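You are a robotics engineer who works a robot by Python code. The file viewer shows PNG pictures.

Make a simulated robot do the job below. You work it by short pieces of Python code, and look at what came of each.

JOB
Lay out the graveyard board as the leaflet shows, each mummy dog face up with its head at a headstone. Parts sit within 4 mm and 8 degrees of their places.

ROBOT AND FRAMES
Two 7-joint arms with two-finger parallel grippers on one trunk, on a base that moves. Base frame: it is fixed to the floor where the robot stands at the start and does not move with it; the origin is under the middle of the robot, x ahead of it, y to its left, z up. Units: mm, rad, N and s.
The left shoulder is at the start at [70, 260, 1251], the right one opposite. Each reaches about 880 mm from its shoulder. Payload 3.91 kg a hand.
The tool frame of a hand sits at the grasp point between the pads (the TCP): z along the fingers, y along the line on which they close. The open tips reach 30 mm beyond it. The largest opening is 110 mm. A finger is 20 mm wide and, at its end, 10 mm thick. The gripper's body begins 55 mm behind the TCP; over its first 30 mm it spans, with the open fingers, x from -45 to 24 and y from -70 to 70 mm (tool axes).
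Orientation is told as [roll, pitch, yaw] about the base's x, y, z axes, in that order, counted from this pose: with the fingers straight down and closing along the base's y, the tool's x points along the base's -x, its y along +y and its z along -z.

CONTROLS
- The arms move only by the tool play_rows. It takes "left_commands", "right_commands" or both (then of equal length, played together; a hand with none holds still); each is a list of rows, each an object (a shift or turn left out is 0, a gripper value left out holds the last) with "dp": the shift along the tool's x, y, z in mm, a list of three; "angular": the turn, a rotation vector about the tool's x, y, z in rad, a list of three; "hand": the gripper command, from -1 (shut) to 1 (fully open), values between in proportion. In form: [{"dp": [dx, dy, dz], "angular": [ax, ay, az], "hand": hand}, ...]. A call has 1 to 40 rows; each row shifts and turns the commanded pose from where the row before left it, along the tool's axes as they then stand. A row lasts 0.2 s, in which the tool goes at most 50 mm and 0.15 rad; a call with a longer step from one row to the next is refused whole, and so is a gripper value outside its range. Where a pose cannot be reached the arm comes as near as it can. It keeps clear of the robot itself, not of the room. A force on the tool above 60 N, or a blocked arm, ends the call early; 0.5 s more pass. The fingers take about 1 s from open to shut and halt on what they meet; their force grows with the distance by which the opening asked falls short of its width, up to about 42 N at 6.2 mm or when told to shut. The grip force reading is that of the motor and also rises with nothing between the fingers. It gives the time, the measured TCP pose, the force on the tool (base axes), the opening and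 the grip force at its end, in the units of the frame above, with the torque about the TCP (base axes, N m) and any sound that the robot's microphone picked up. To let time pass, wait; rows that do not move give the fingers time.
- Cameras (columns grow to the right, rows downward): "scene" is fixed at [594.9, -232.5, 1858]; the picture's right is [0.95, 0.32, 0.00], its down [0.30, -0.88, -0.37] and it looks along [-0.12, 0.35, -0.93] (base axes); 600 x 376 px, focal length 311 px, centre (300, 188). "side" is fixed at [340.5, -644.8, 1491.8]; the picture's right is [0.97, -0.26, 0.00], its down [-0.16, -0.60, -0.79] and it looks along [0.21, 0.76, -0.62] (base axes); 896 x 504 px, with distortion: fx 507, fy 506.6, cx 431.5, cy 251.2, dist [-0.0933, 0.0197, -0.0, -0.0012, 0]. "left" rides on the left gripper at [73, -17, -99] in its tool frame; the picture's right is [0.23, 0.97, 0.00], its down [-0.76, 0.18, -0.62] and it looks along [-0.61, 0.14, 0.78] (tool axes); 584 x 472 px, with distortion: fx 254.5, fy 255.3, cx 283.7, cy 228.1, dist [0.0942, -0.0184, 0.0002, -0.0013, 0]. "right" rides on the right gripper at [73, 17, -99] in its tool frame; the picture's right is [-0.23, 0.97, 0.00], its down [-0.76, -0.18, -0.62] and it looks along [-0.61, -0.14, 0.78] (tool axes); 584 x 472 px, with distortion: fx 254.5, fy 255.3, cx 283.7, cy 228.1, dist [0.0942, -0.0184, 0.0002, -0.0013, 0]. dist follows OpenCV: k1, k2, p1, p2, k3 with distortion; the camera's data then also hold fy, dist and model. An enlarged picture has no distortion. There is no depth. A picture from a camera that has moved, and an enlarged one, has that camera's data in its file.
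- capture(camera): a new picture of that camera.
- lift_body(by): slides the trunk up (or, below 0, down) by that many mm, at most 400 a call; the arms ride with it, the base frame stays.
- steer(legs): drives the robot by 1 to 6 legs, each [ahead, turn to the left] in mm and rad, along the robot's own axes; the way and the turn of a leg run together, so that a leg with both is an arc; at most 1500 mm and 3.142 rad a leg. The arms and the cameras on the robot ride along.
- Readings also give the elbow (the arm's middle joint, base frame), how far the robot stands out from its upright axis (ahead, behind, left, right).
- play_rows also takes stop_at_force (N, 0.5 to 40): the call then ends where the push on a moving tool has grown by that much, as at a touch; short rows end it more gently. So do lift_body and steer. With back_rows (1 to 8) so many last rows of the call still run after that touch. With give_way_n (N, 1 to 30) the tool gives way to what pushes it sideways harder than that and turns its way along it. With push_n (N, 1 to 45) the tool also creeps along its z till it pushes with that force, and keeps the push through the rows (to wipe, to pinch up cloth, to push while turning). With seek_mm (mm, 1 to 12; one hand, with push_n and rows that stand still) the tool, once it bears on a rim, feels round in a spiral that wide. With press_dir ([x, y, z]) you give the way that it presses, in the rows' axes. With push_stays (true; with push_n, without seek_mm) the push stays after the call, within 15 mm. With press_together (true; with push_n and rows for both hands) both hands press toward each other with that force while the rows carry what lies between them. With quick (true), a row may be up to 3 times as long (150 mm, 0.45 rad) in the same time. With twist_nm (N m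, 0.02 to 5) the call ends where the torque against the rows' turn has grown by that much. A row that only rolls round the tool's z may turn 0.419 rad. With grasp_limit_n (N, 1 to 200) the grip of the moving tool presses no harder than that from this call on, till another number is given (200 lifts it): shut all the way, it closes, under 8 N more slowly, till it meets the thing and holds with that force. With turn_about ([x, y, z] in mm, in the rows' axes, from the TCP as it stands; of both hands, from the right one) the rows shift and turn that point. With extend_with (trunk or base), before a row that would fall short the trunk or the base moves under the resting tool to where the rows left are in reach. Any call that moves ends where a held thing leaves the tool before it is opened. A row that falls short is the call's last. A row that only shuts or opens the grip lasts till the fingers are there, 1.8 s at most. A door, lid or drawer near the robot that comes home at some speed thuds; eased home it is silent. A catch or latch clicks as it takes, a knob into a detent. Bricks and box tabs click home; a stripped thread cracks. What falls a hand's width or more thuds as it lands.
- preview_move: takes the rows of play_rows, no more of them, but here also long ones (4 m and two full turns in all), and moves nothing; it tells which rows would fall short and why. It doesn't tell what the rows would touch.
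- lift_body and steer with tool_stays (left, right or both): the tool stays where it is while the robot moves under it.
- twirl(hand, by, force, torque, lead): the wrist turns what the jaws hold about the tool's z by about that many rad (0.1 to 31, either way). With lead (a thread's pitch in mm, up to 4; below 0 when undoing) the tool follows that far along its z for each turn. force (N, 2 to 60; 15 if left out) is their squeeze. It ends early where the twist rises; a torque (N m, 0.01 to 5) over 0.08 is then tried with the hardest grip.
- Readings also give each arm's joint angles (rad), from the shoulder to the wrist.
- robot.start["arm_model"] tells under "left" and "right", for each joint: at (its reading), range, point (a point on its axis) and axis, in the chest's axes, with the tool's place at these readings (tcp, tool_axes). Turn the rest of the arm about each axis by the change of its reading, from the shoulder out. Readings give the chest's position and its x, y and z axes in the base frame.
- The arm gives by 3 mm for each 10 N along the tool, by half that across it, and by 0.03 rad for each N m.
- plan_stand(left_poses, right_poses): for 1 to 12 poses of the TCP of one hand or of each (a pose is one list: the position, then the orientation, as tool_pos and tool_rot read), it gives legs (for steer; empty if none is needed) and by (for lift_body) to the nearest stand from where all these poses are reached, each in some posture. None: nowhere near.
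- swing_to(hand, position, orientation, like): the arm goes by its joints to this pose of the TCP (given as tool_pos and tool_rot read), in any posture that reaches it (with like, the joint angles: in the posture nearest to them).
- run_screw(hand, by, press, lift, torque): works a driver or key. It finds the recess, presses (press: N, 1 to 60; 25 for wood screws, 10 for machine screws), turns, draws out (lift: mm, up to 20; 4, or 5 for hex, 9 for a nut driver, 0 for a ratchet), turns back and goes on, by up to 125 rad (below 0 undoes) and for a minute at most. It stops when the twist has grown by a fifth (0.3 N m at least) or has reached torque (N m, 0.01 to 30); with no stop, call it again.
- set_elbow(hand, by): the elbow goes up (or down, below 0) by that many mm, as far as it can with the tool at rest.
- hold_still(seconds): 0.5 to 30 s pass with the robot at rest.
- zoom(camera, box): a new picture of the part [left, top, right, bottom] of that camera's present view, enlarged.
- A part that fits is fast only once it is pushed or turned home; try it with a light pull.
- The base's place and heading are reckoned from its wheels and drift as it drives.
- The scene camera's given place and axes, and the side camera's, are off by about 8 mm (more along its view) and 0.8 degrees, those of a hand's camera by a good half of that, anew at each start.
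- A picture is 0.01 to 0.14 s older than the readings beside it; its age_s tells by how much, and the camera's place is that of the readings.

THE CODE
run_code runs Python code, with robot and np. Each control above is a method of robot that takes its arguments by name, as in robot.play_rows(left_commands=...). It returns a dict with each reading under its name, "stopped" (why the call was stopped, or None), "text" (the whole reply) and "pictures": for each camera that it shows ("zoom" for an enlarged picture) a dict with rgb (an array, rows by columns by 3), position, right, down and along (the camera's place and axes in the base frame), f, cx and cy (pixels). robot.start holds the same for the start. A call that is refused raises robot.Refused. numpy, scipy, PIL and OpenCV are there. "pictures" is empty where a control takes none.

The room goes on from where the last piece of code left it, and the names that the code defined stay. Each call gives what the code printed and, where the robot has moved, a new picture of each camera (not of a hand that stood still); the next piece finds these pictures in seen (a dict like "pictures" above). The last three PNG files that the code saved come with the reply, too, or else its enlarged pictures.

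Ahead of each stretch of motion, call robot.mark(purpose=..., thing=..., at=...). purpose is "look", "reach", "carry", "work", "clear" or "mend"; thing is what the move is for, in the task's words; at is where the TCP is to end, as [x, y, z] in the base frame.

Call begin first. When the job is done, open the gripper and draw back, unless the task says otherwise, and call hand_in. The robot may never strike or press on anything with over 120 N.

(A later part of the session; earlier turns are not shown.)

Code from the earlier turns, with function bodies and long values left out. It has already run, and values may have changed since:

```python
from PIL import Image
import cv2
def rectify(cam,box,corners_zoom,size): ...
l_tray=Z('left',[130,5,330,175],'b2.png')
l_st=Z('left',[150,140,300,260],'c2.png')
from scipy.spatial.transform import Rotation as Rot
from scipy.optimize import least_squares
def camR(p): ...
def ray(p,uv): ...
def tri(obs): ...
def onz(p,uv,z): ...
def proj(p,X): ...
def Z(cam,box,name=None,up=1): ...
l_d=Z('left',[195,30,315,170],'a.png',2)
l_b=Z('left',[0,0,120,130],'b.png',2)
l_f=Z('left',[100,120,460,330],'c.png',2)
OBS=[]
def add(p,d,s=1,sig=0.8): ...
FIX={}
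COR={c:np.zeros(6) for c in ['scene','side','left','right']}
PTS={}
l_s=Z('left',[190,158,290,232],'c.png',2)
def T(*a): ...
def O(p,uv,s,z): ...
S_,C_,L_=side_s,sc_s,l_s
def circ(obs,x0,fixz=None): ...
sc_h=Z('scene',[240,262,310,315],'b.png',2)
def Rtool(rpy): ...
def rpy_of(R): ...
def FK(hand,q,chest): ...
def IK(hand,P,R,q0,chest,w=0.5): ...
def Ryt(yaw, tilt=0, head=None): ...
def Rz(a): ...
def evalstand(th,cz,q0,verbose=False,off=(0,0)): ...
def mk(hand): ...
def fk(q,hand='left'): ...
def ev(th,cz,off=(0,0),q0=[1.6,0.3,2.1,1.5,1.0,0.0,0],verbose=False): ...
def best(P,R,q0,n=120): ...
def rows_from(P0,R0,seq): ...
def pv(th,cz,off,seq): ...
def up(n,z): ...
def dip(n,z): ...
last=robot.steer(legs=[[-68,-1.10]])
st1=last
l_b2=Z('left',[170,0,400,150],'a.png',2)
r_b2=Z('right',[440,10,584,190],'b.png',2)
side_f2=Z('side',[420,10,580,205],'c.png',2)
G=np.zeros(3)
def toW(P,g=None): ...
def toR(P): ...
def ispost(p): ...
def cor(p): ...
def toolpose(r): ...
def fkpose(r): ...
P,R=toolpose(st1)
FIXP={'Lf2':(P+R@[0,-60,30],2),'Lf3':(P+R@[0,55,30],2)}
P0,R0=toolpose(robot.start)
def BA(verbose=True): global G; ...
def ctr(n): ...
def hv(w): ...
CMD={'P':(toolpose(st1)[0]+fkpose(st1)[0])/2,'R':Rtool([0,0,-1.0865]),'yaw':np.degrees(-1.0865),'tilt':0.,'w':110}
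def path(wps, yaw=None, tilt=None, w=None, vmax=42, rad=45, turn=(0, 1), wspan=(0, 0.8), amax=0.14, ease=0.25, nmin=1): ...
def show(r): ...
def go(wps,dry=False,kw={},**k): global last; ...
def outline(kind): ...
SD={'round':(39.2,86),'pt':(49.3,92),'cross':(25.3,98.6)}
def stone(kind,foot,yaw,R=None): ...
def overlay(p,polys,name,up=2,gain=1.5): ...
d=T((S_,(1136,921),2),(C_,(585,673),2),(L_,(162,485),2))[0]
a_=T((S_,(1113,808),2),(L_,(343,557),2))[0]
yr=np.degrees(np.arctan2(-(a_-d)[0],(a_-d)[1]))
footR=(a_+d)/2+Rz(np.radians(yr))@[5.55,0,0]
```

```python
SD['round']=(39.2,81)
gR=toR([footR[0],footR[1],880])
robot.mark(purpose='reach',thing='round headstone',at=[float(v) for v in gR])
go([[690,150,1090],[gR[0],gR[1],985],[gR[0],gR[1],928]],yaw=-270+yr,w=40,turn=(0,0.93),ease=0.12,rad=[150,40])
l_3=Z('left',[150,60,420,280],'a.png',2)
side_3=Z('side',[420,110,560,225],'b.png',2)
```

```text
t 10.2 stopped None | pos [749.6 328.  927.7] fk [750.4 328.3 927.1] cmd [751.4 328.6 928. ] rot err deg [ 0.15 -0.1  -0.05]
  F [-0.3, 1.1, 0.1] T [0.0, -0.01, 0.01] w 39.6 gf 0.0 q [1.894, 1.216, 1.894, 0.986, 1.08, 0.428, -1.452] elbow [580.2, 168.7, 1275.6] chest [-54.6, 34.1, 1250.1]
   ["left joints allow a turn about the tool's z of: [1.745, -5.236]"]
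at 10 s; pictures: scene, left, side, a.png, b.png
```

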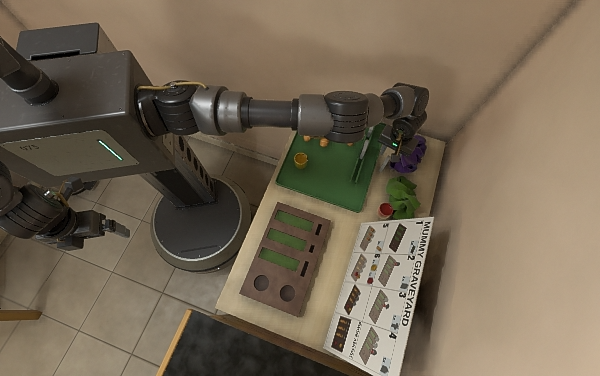

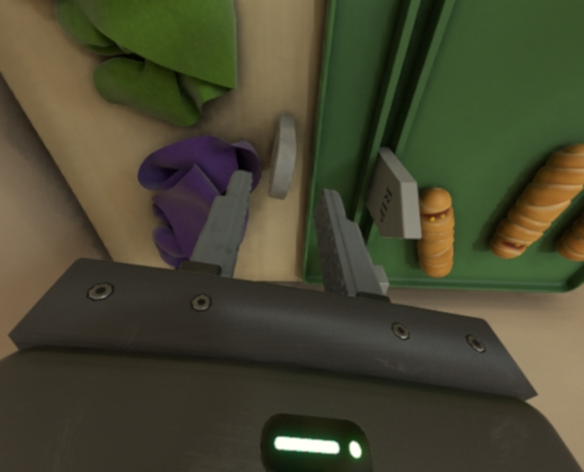

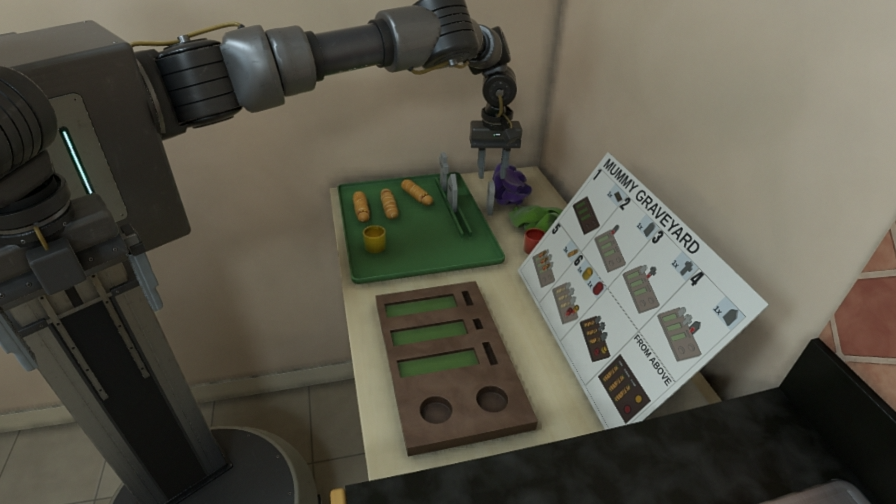

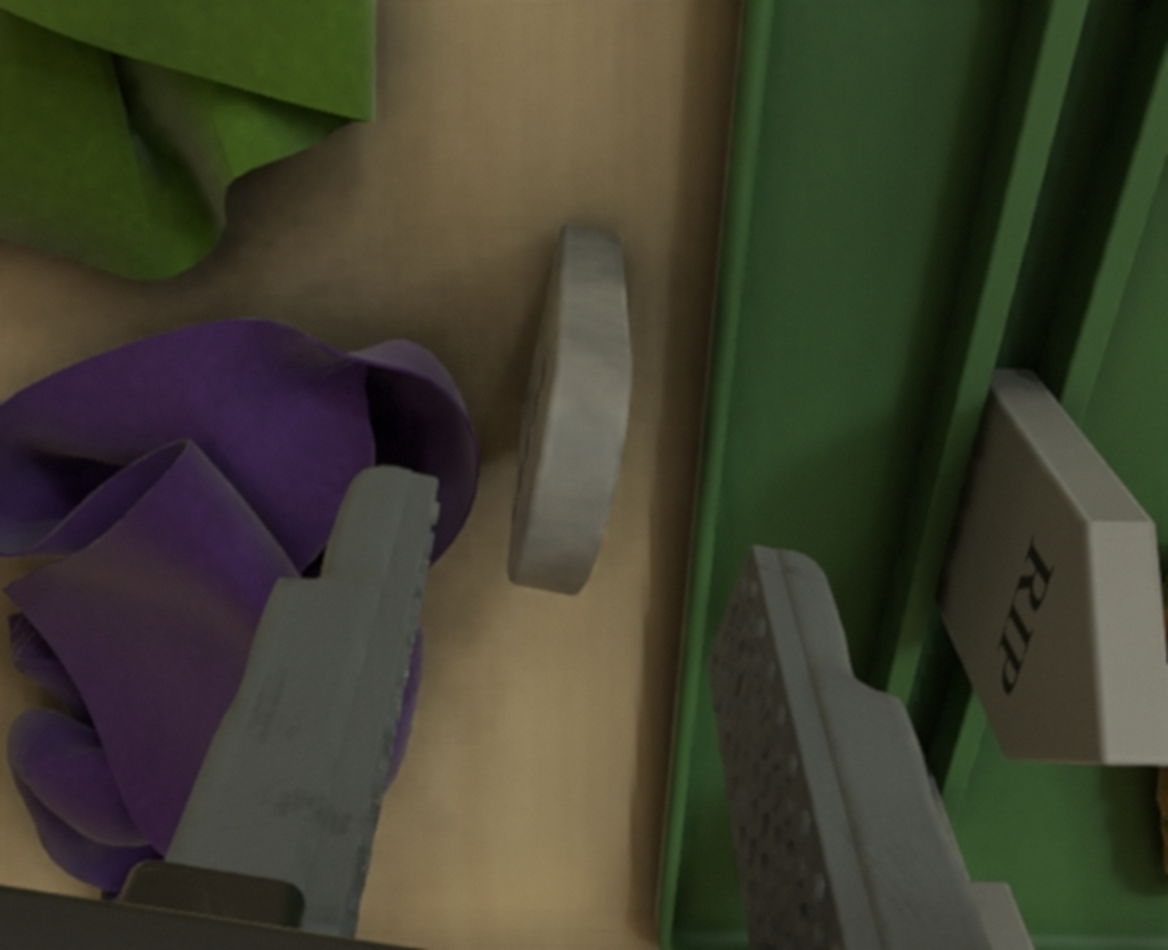

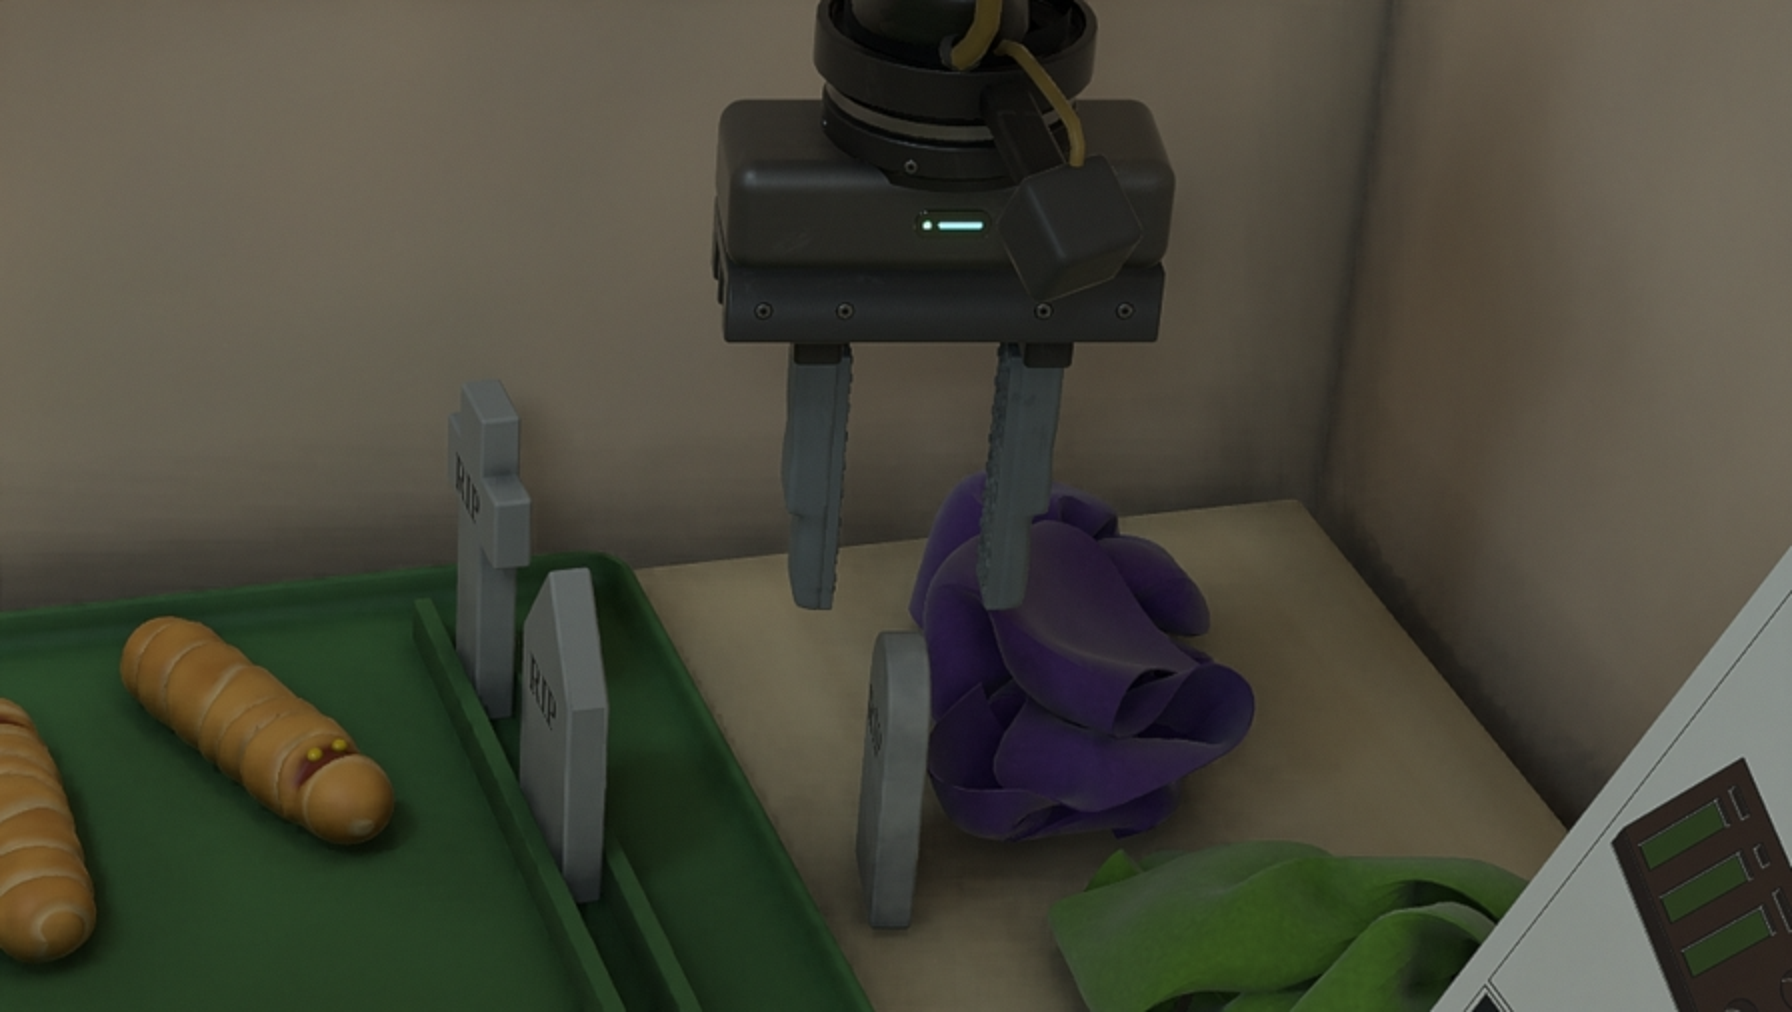

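```python
st2=last
l_4=Z('left',[355,130,560,290],'a.png',2)
sc_4=Z('scene',[365,110,435,180],'b.png',2)
def fingers(r,w=None):
    P,R=toolpose(r);P=(P+fkpose(r)[0])/2;w=r['left_grip_width'] if w is None else w
    return [np.array([toW(P+R@[x,s*w/2,z]) for x,z in((10,-30),(10,30),(-10,30),(-10,-30))]) for s in(1,-1)]
overlay(l_3,stone('round',footR,yr)+fingers(st2),'c.png')
```

```text
at 10 s; pictures: a.png, b.png, c.png
```

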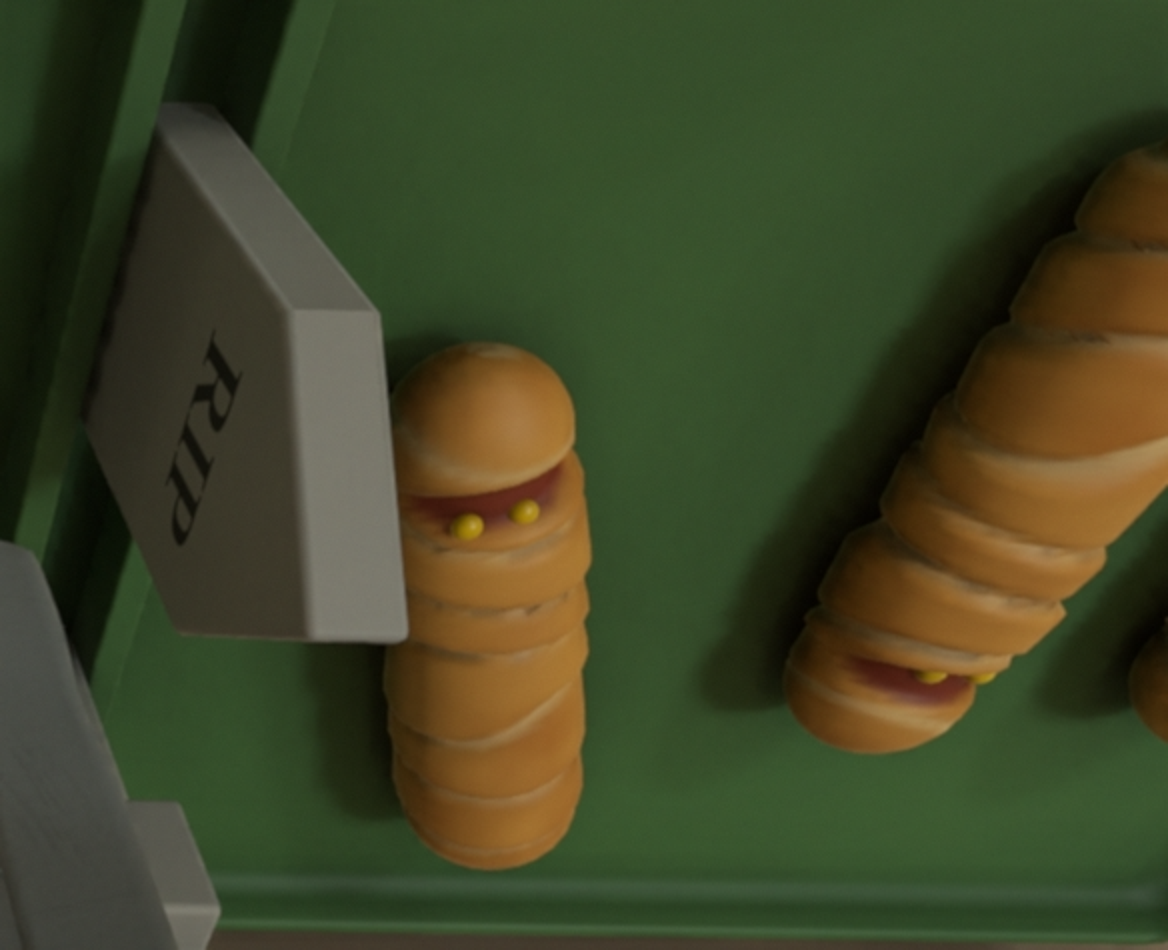

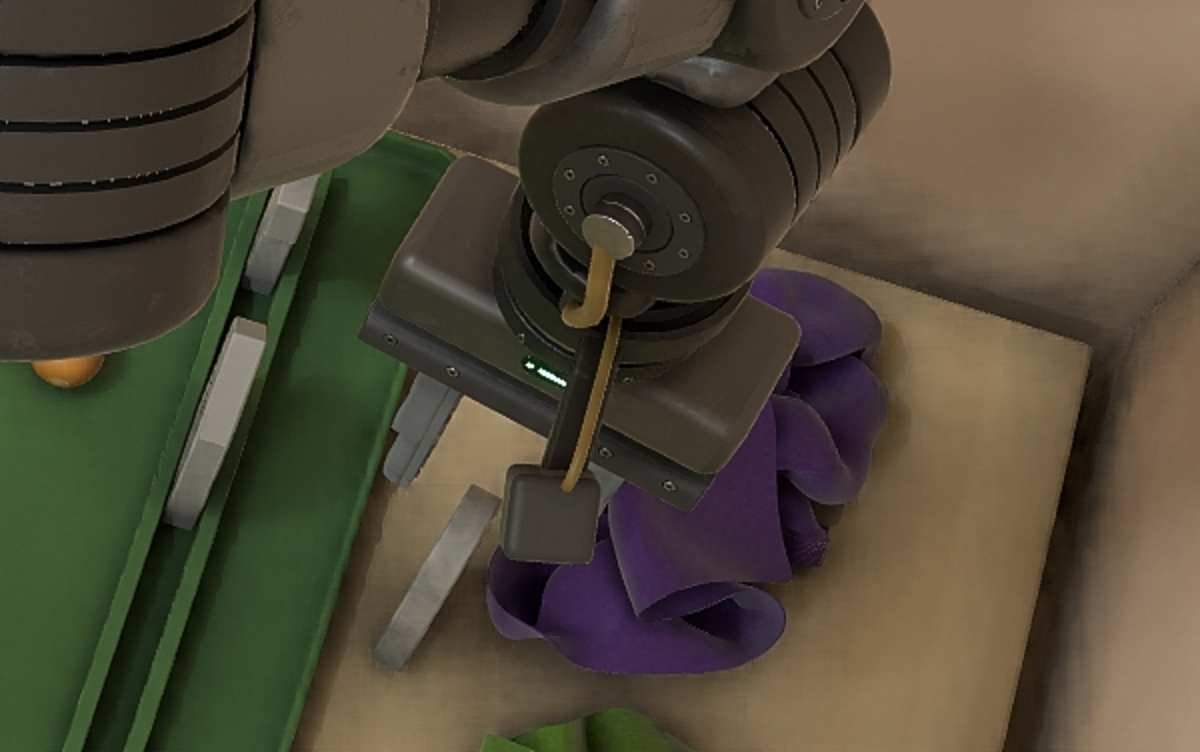

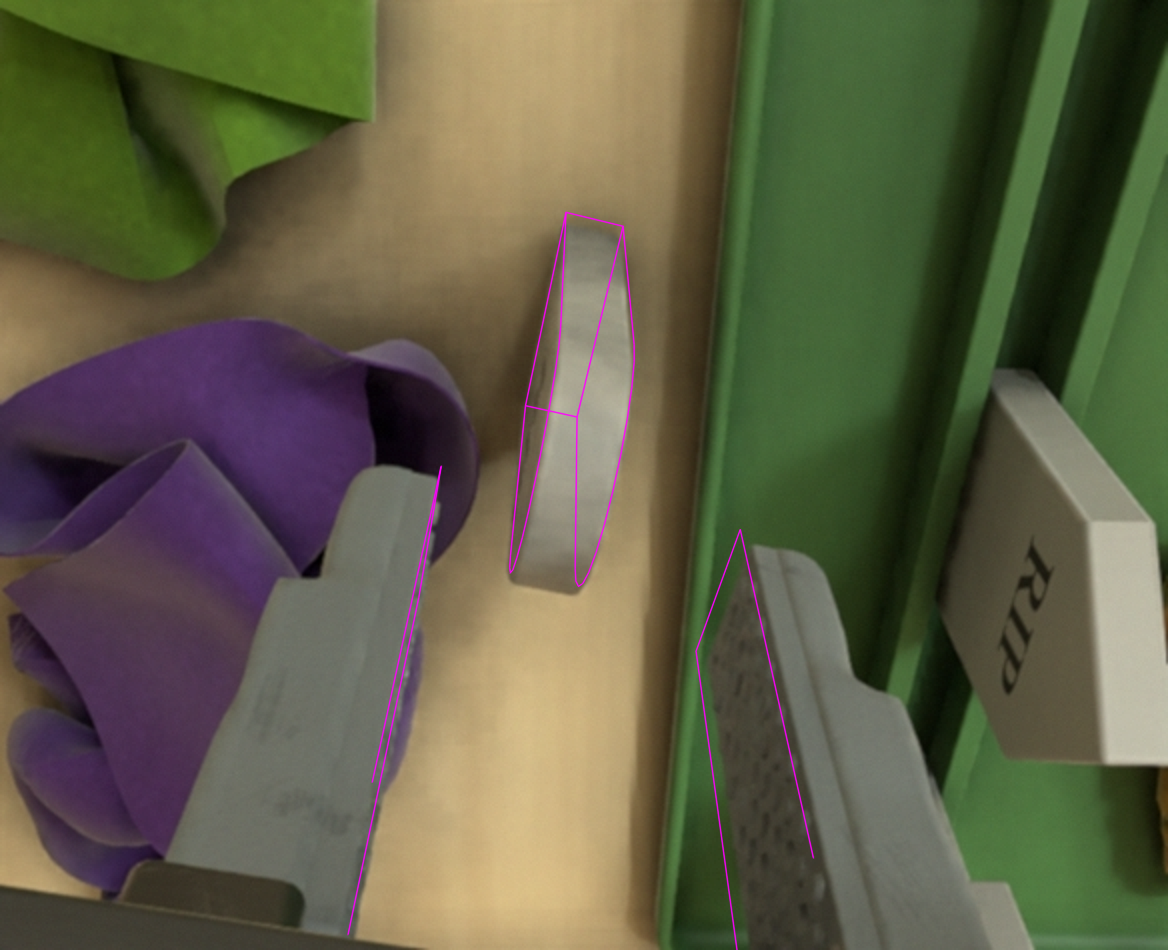

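```python
l_w=Z('left',[60,230,520,400],'a.png',2)
EP=np.array([73.,-17,-98.5]); ER=Rot.from_matrix([toolpose(r)[1].T@camR(p) for r,p in((robot.start,l_b),(st1,l_b2),(st2,l_3))]).mean().as_matrix()
STANDS={};SOFF={}
def reg(n,r,pics,pre=False):
    P1,R1=toolpose(r);P2,R2=fkpose(r);Rl=[R1,R2];Pl=[P1,P2]
    lp=[p for p in pics if p['cam']=='left']
    if lp: Rl.append(camR(lp[0])@ER.T)
    R=Rot.from_matrix(Rl).mean().as_matrix()
    if lp: Pl.append(lp[0]['position']-R@EP)
    print(n,np.round(Pl,1).tolist())
    STANDS[n]=(np.mean(Pl,0),R,pre);SOFF[n]=np.zeros(6)
    for p in pics: p['stand']=n
reg('s0',robot.start,[l_s,l_st,l_tray,l_d,l_b,l_f],True);reg('s1',st1,[l_b2,side_f2]);reg('s2',st2,[l_3,l_4,l_w,side_3,sc_4])
def standpose(n,g=None,s=None):
    P,R,pre=STANDS[n];g=G if g is None else g;s=SOFF[n] if s is None else s
    if not pre: P=toW(P,g);R=Rz(g[2])@R
    return P+s[:3],cv2.Rodrigues(s[3:])[0]@R
def campose(p,C=None,g=None,S=None):
    x=COR[p['cam']] if C is None else C[p['cam']];g=G if g is None else g
    if p['cam']=='left' and 'stand' in p:
        P,R=standpose(p['stand'],g,None if S is None else S[p['stand']]);P=P+R@EP;R=R@ER
    else:
        if '_R' not in p: p['_R']=camR(p)
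        R=p['_R'];P=np.array(p['position'],float)
        if ispost(p): R=Rz(g[2])@R;P=toW(P,g)
    return P+R@x[:3],R@cv2.Rodrigues(x[3:])[0]
def cor(p):
    P,R=campose(p);q=dict(p);q['position']=P;q['right'],q['down'],q['along']=R.T;q.pop('_R',None);return q
add(S_,{'c_td':(526,126),'c_tc':(586,121),'c_ad':(546,258),'c_ac':(604,252),'c_aud':(545,359),'p_t1':(636,363),'p_t2':(697,358),'p_sd':(666,580),'p_sc':(725,574),'p_fc':(715,877),'r_fd':(1136,921),'r_fc':(1199,920),'c_fc':(576,590),'c_ta':(495,68),'c_tb':(554,62),'p_sa':(594,440)},2,1.2)
add(C_,{'c_td':(509,121),'c_tc':(543,131),'c_ad':(481,194),'c_ac':(514,204),'p_t1':(438,328),'p_t2':(473,339),'p_sd':(399,441),'p_sc':(432,451),'p_fc':(394,540),'r_fd':(585,673),'r_fc':(616,689),'c_fc':(476,291),'c_ta':(530,58),'c_tb':(564,68)},2,1.2)
add(L_,{'c_td':(787,562),'c_tc':(781,617),'c_ad':(708,488),'c_ac':(699,538),'c_aud':(723,427),'p_t1':(346,439),'p_t2':(338,493),'p_sd':(233,321),'p_sc':(226,371),'r_fd':(162,485),'c_ta':(937,592),'c_tb':(924,648),'p_sa':(519,388)},2,1.2)
add(l_4,{'p_sc':(290,310),'p_sd':(380,311),'p_t2':(308,645),'p_t1':(409,647),'p_fc':(160,102),'e3b':(467,526),'e3a':(524,512),'c_aud':(180,802),'c_ad':(221,906)},2,1.2)
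add(l_4,{'e2b':(931,675),'e2a':(980,674)},2,1.5)
add(l_3,{'r_fc':(565,222),'r_fd':(620,234)},2,1.5)
add(sc_4,{'Ttab2':(1091,346)},2,1);add(side_3,{'Ttab2':(1299,499)},2,1)
add(side_3,{'h1':(763,311),'h2':(845,311),'h3':(1043,311),'h4':(1124,310),'h5':(831,609),'h6':(984,609)},2,0.7)
add(sc_4,{'h1':(389,338),'h2':(452,371),'h3':(605,452),'h4':(669,486)},2,0.7)
add(l_3,{'h5':(752,545),'h6':(438,477)},2,1.5)
```

```text
s0 [[457.4, 443.4, 1234.4], [457.1, 442.6, 1233.0], [456.7, 443.8, 1232.8]]
s1 [[551.7, -164.7, 1233.5], [551.1, -164.6, 1233.0], [550.9, -165.5, 1233.2]]
s2 [[749.6, 328.0, 927.7], [750.4, 328.3, 927.1], [749.9, 327.9, 928.1]]
at 10 s; pictures: a.png
```

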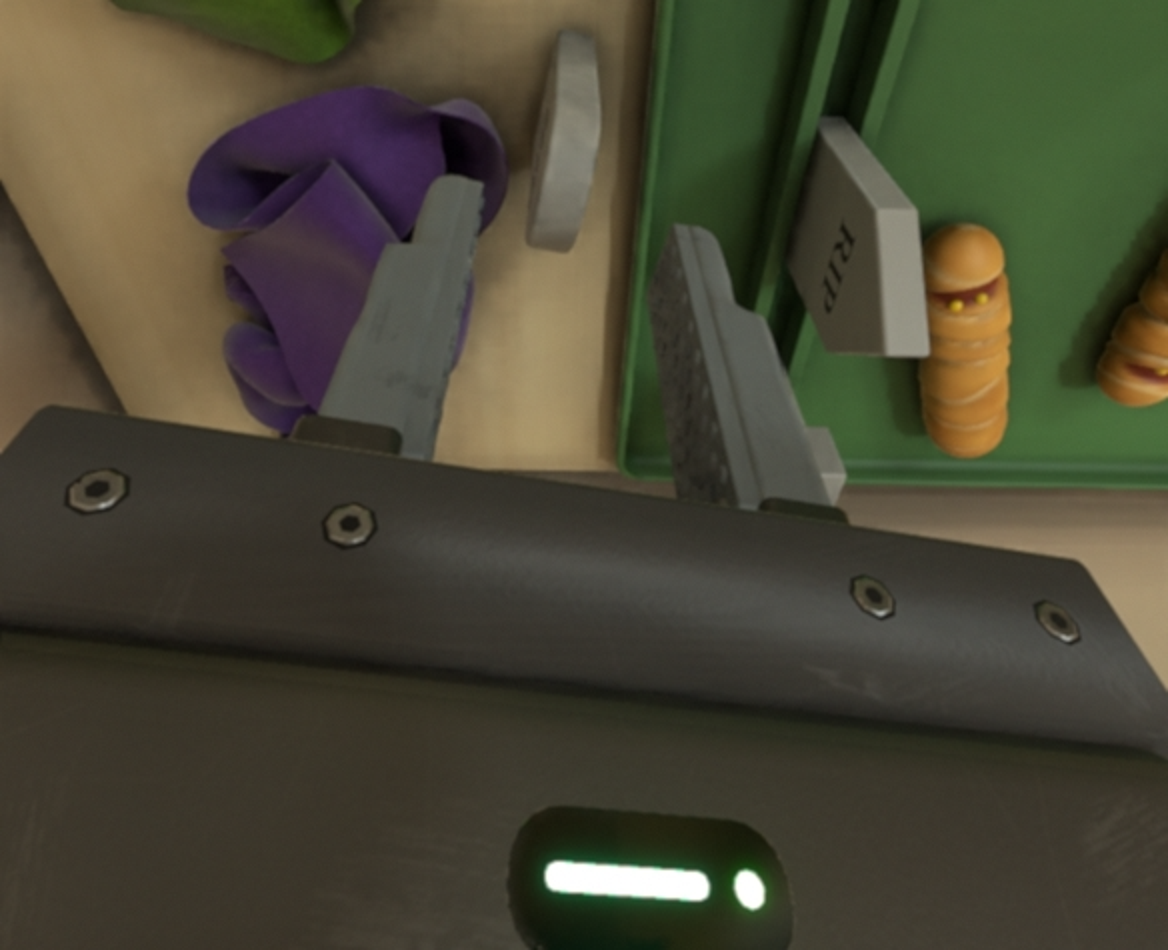

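```python
add(l_w,{'h4':(97,490),'h3':(349,524),'h2':(873,596),'h1':(1058,621)},2,1)
PTS.update(h1=np.array([24,45,-62.]),h2=np.array([24,25,-62.]),h3=np.array([24,-25,-62.]),h4=np.array([24,-45,-62.]),h5=np.array([9,20.5,30.]),h6=np.array([9,-20.5,30.]))
def BA():
    global G
    names=sorted({o[0] for o in OBS}); cams=list(COR); sn=list(STANDS)
    for n in names:
        if n not in PTS: PTS[n]=tri([(cor(p),uv) for k,p,uv,s in OBS if k==n])[0]
    idx={n:i for i,n in enumerate(names)}
    grp={}
    for o in OBS: grp.setdefault((id(o[1]),o[0][0]=='h'),[]).append(o)
    GR=[(g[0][1],k[1],np.array([idx[o[0]] for o in g]),np.array([o[2] for o in g]),np.array([o[3] for o in g]),g) for k,g in grp.items()]
    nb=[idx[n] for n in names if n[0]=='B']; nt=[idx[n] for n in names if n[0]=='T' or n[:3]=='r_f']; ns=len(sn)
    def unpack(x): return x[:24].reshape(4,6),x[24:29],x[29:29+6*ns].reshape(-1,6),x[29+6*ns:].reshape(-1,3)
    def rep(x):
        C,zz,S,X=unpack(x);Cd=dict(zip(cams,C));Sd=dict(zip(sn,S));g=zz[2:];out=[]
        for p,ish,ii,uv,sg,_ in GR:
            P,R=campose(p,Cd,g,Sd);Y=X[ii]
            if ish: Pt,Rt=standpose(p['stand'],g,Sd[p['stand']]);Y=Y@Rt.T+Pt
            c=(Y-P)@R;out.append((c[:,:2]/c[:,2:]*p['f']+[p['cx'],p['cy']]-uv)/sg[:,None])
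        return np.vstack(out)
    def f(x):
        C,zz,S,X=unpack(x)
        r=[rep(x).ravel(),zz[2:]/np.array([5,5,.02])]
        for i,c in enumerate(cams): r.append(C[i]/(np.array([5,5,9,.009,.009,.009])*(1 if c in('scene','side') else 0.55)))
        r.append((S/np.array([.5,.5,.5,.001,.001,.001])).ravel())
        r.append((X[nb,2]-zz[0])/0.1); r.append((X[nt,2]-zz[1])/0.5)
        for n,(P,s) in FIX.items(): r.append((X[idx[n]]-P)/s)
        for n,(P,s) in FIXP.items(): r.append((X[idx[n]]-toW(P,zz[2:]))/s)
        h=lambda i:X[idx['h%d'%i]];m=np.array([1,-1,1])
        r+= [(h(1)-m*h(4))/.1,(h(2)-m*h(3))/.1,(h(5)-m*h(6))/.3,(h(1)-h(2))[[0,2]]/.1,[(h(5)[2]-29.7)/.7,(h(5)[0]-9)/1.]]
        return np.concatenate(r)
    x0=np.r_[np.concatenate([COR[c] for c in cams]),PTS['Ba'][2],PTS['Ta'][2],G,np.ravel([SOFF[n] for n in sn]),np.ravel([PTS[n] for n in names])]
    s=least_squares(f,x0,x_scale='jac',max_nfev=15)
    s=least_squares(f,s.x,x_scale='jac',loss='soft_l1',f_scale=2.5,max_nfev=15)
    C,zz,S,X=unpack(s.x); G=zz[2:].copy()
    for i,c in enumerate(cams): COR[c]=C[i].copy()
    for i,n in enumerate(sn): SOFF[n]=S[i].copy()
    for n in names: PTS[n]=X[idx[n]].copy()
    e=np.linalg.norm(rep(s.x),axis=1); sd=np.sqrt(np.diag(np.linalg.pinv(s.jac.T@s.jac)))
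    print('rms',np.sqrt((e**2).mean()),'z,G',zz,sd[24:29],'yaw deg',np.degrees(G[2]))
    for i,c in enumerate(cams): print(c,COR[c][:3],np.degrees(COR[c][3:]),unpack(sd)[0][i,:3])
    print('stands',np.round(S[:,:3],1).tolist())
    for o,ee in zip([o for g in GR for o in g[5]],e):
        if ee>2.5: print('  out',o[0],o[1]['cam'],round(ee,1))
    for n in ('Bs1','Bs2','Bs3','Bg1','Bg2','Bg3'): print(n,'robot frame',toR(ctr(n)))
BA()
for n in PTS:
    if n[0] in 'hcpr': print(n,np.round(PTS[n] if n[0]=='h' else toR(PTS[n]),1))
d=PTS['r_fd'];a_=T((S_,(1113,808),2),(L_,(343,557),2))[0]
yr=np.degrees(np.arctan2(-(a_-d)[0],(a_-d)[1]));footR=(a_+d)/2+Rz(np.radians(yr))@[5.55,0,0];print(toR(footR),yr,np.linalg.norm(a_-d))
overlay(l_3,stone('round',footR,yr),'c.png')
```

```text
rms 0.8149883126134154 z,G [824.913 800.861   0.199   0.042  -0.001] [0.915 1.032 1.091 1.269 0.001] yaw deg -0.07617433337748097
scene [  4.636  10.007 -14.298] [-0.148  0.633  0.629] [2.25  2.093 2.061]
side [-1.888  5.728  4.004] [ 0.565  0.118 -0.298] [2.033 1.355 2.28 ]
left [-0.152 -1.747 -4.445] [-0.061 -0.178 -0.099] [0.255 0.699 0.715]
right [-1.444 -1.289  4.691] [-0.059  0.056 -0.449] [1.218 1.288 0.879]
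stands [[0.2, 0.9, 0.1], [-0.7, 0.0, -0.1], [-0.0, -0.1, 0.2]]
  out Bc scene 3.1
  out Yc side 2.6
  out p_fc side 3.5
  out p_fc left 3.0
Bs1 robot frame [592.22   20.927 824.942]
Bs2 robot frame [589.455 -48.963 824.909]
Bs3 robot frame [ 586.639 -119.077  824.921]
Bg1 robot frame [502.364  24.37  824.913]
Bg2 robot frame [499.484 -45.497 824.904]
Bg3 robot frame [ 496.656 -115.569  824.91 ]
h1 [ 23.   46.  -64.7]
h2 [ 23.   25.2 -64.7]
h3 [ 23.  -25.2 -64.7]
h4 [ 23.  -46.  -64.7]
h5 [ 9.3 20.8 29.4]
h6 [  9.4 -20.7  29.4]
c_ac [673.1 423.6 887. ]
c_ad [662.6 423.8 886.7]
c_aud [662.6 424.2 866.1]
c_fc [674.2 439.6 806.3]
c_ta [663.6 465.1 904.7]
c_tb [675.1 465.1 904.7]
c_tc [674.  439.9 905.2]
c_td [662.3 439.1 906.1]
p_fc [668.8 336.3 808.5]
p_sa [661.1 388.1 869.3]
p_sc [669.8 337.7 869.2]
p_sd [659.3 338.2 869.2]
p_t1 [660.  363.6 898.7]
p_t2 [671.2 363.2 898.5]
r_fc [753.  309.9 800.9]
r_fd [742.3 312.8 800.7]
[752.506 330.49  800.256] -14.277224084692445 39.22142178375022
at 10 s; pictures: c.png
```

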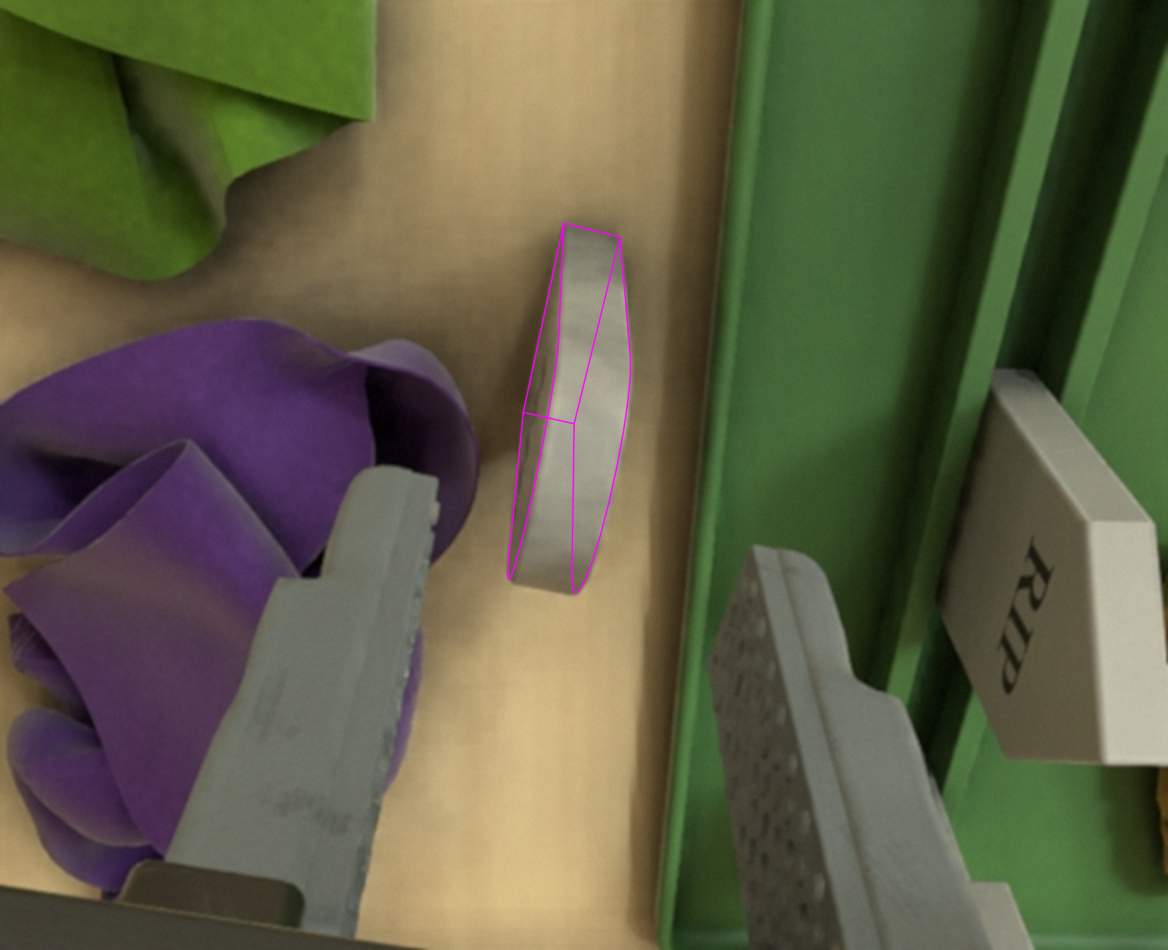

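```python
OBS[:]=[o for o in OBS if not(o[0]=='p_fc' and o[1]['cam']=='left')]
CMD['P']=toR(standpose('s2')[0])
gR=toR([footR[0]-0.2,footR[1],877])
robot.mark(purpose='reach',thing='round headstone',at=[float(v) for v in gR])
def grasp(P,force,yaw=None,tilt=None,vmax=18):
    global last
    seq,y1,t1=path([P],vmax=vmax,yaw=yaw,tilt=tilt,ease=0.3)
    rows=rows_from(CMD['P'],CMD['R'],seq)+[{},{'hand':-1}]
    last=robot.play_rows(left_commands=rows,grasp_limit_n=force)
    CMD.update(P=seq[-1][0],R=seq[-1][1],yaw=y1,tilt=t1);show(last)
grasp(gR,20)
l_5=Z('left',[200,110,380,300],'a.png',2)
side_5=Z('side',[440,125,550,225],'b.png',2)
reg('s3',last,[l_5,side_5])
overlay(l_5,stone('round',footR,yr),'a.png');overlay(side_5,stone('round',footR,yr),'b.png')
```

```text
t 14.0 stopped None | pos [752.7 330.1 875.5] fk [752.7 329.4 877.6] cmd [752.3 330.5 877. ] rot err deg [0.31 0.04 0.06]
  F [-0.4, -0.5, 2.8] T [0.01, 0.0, -0.02] w 11.7 gf 17.9 q [1.719, 1.288, 2.213, 0.913, 0.922, 0.485, -1.513] elbow [573.7, 189.6, 1244.1] chest [-54.5, 32.8, 1251.8]
   ['left_mean force: [-0.09, 0.04, 0.31]', 'right_mean force: [-0.05, -0.05, 0.0]', "left joints allow a turn about the tool's z of: [2.094, -5.236]"]
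s3 [[752.7, 330.1, 875.5], [752.7, 329.4, 877.6], [752.1, 329.9, 876.5]]
at 14 s; pictures: scene, left, side, a.png, b.png
```

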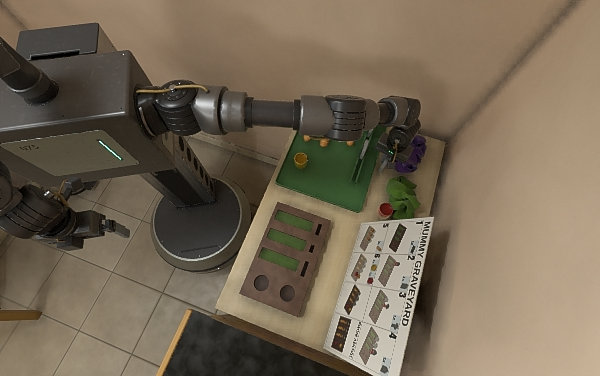

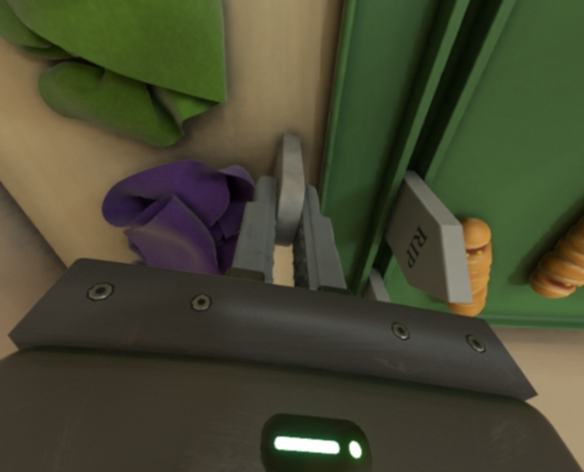

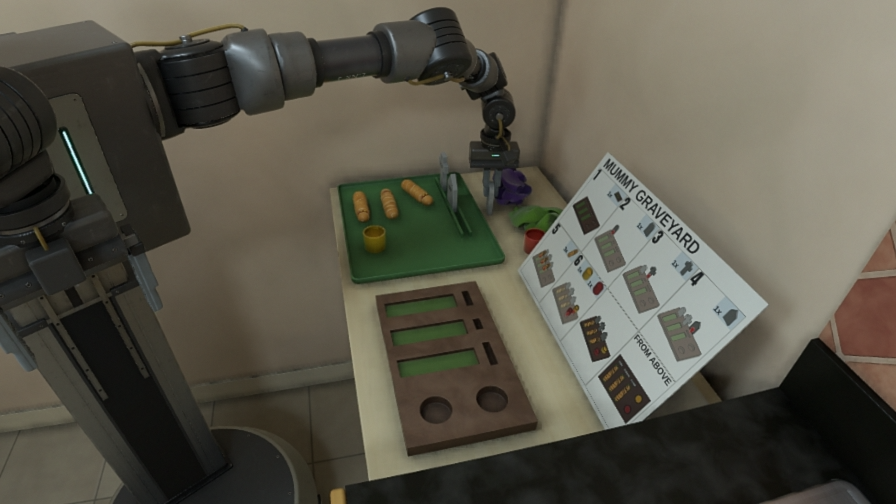

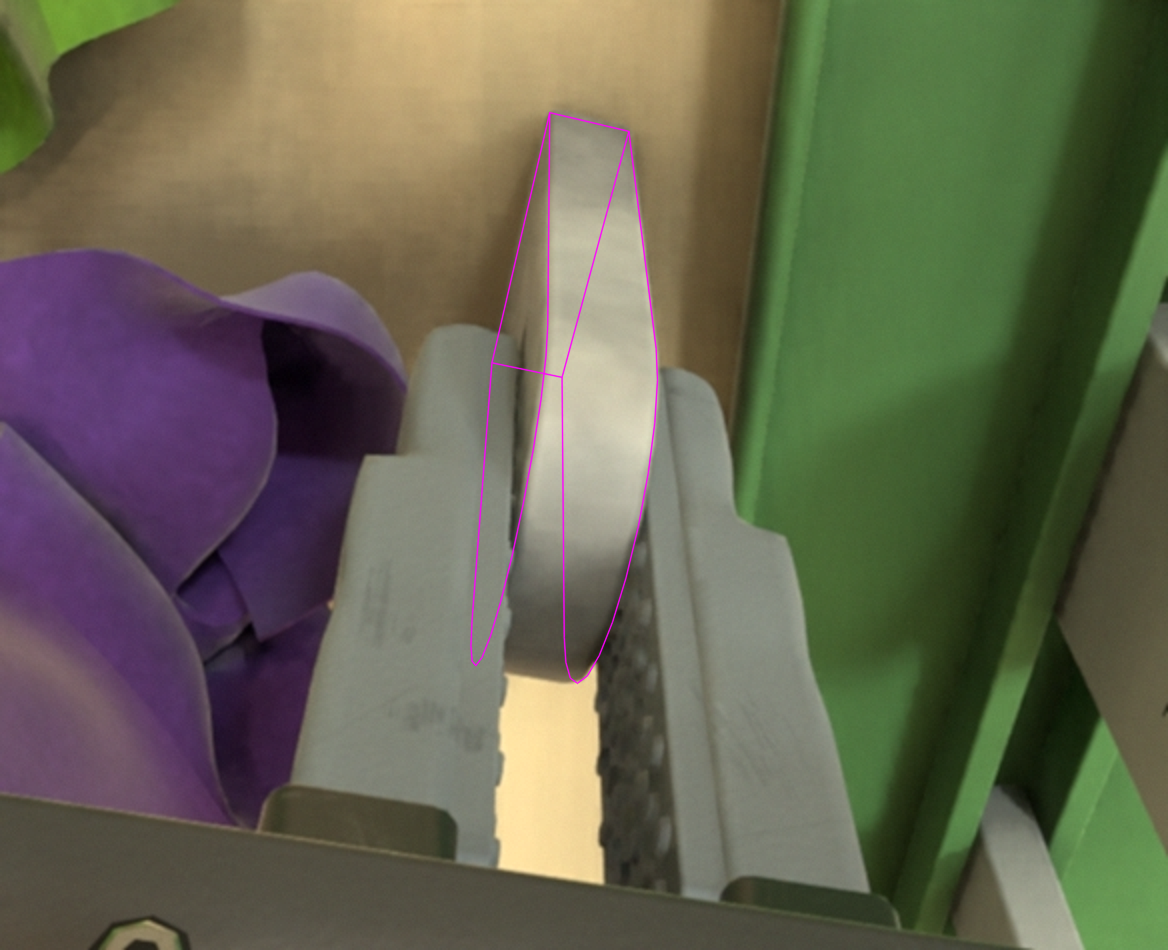

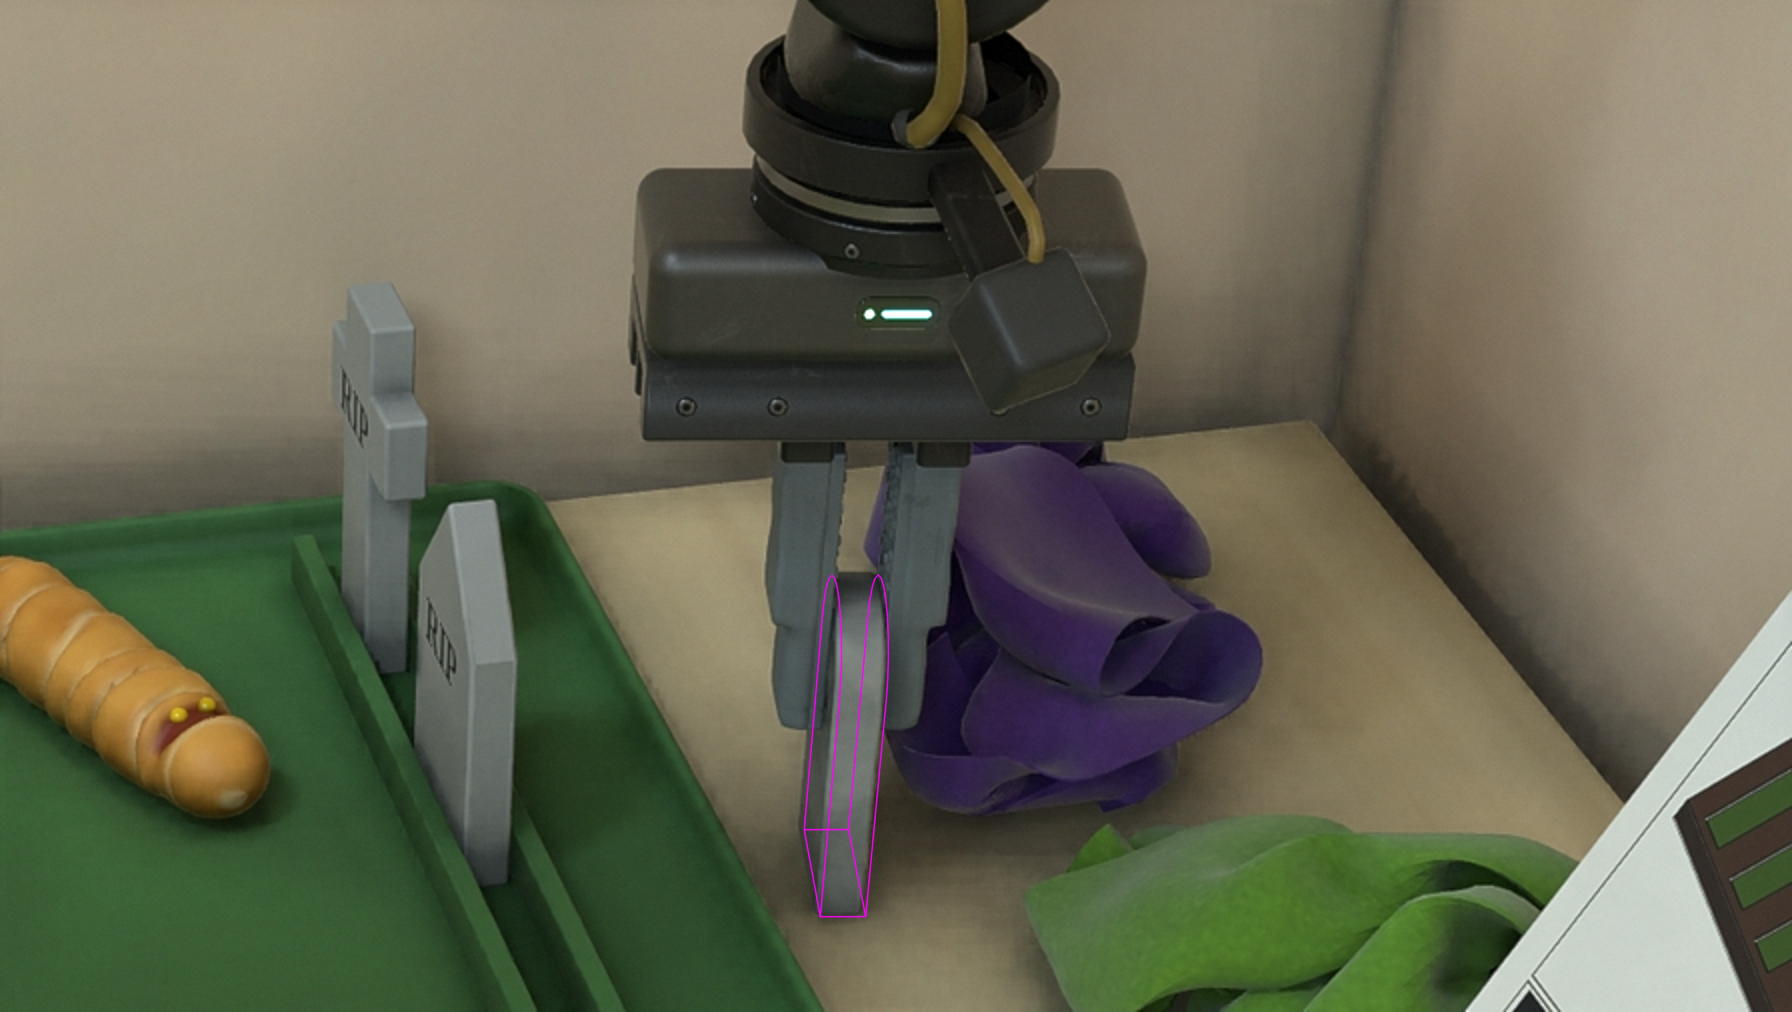

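```python
Pt,Rt=standpose('s3');inh=Rt.T@(footR-Pt);print('foot in tool',inh)
v=ctr('Bs1')-ctr('Bs3');BY=np.degrees(np.arctan2(-v[0],v[1]));BYR=BY-np.degrees(G[2]);print(BY,BYR)
s=toR(ctr('Bs1'))
robot.mark(purpose='carry',thing='round headstone',at=[float(s[0]),float(s[1]),884.])
go([[gR[0],gR[1],945],[s[0],s[1],945],[s[0],s[1],908]],yaw=-270+BYR,turn=(0.1,0.85),vmax=36,rad=[45,30],ease=0.3)
l_6=Z('left',[230,85,350,205],'a.png',2)
side_6=Z('side',[425,210,525,320],'b.png',2)
reg('s4',last,[l_6,side_6])
```

```text
foot in tool [-0.377  0.047 76.288]
-2.3589998709547473 -2.282825537577266
t 17.9 stopped None | pos [592.9  20.4 909.2] fk [593.4  20.1 910.1] cmd [592.2  20.9 908. ] rot err deg [ 0.01  0.23 -0.11]
  F [0.4, 0.0, 0.3] T [0.0, 0.02, -0.01] w 11.7 gf 17.8 q [1.773, 0.316, 2.068, 1.995, 0.983, -0.038, -1.201] elbow [495.7, -148.2, 1304.3] chest [-54.5, 32.6, 1251.4]
   ["left joints allow a turn about the tool's z of: [1.745, -4.363]"]
s4 [[592.9, 20.4, 909.2], [593.4, 20.1, 910.1], [592.9, 18.9, 908.9]]
at 18 s; pictures: scene, left, side, a.png, b.png
```

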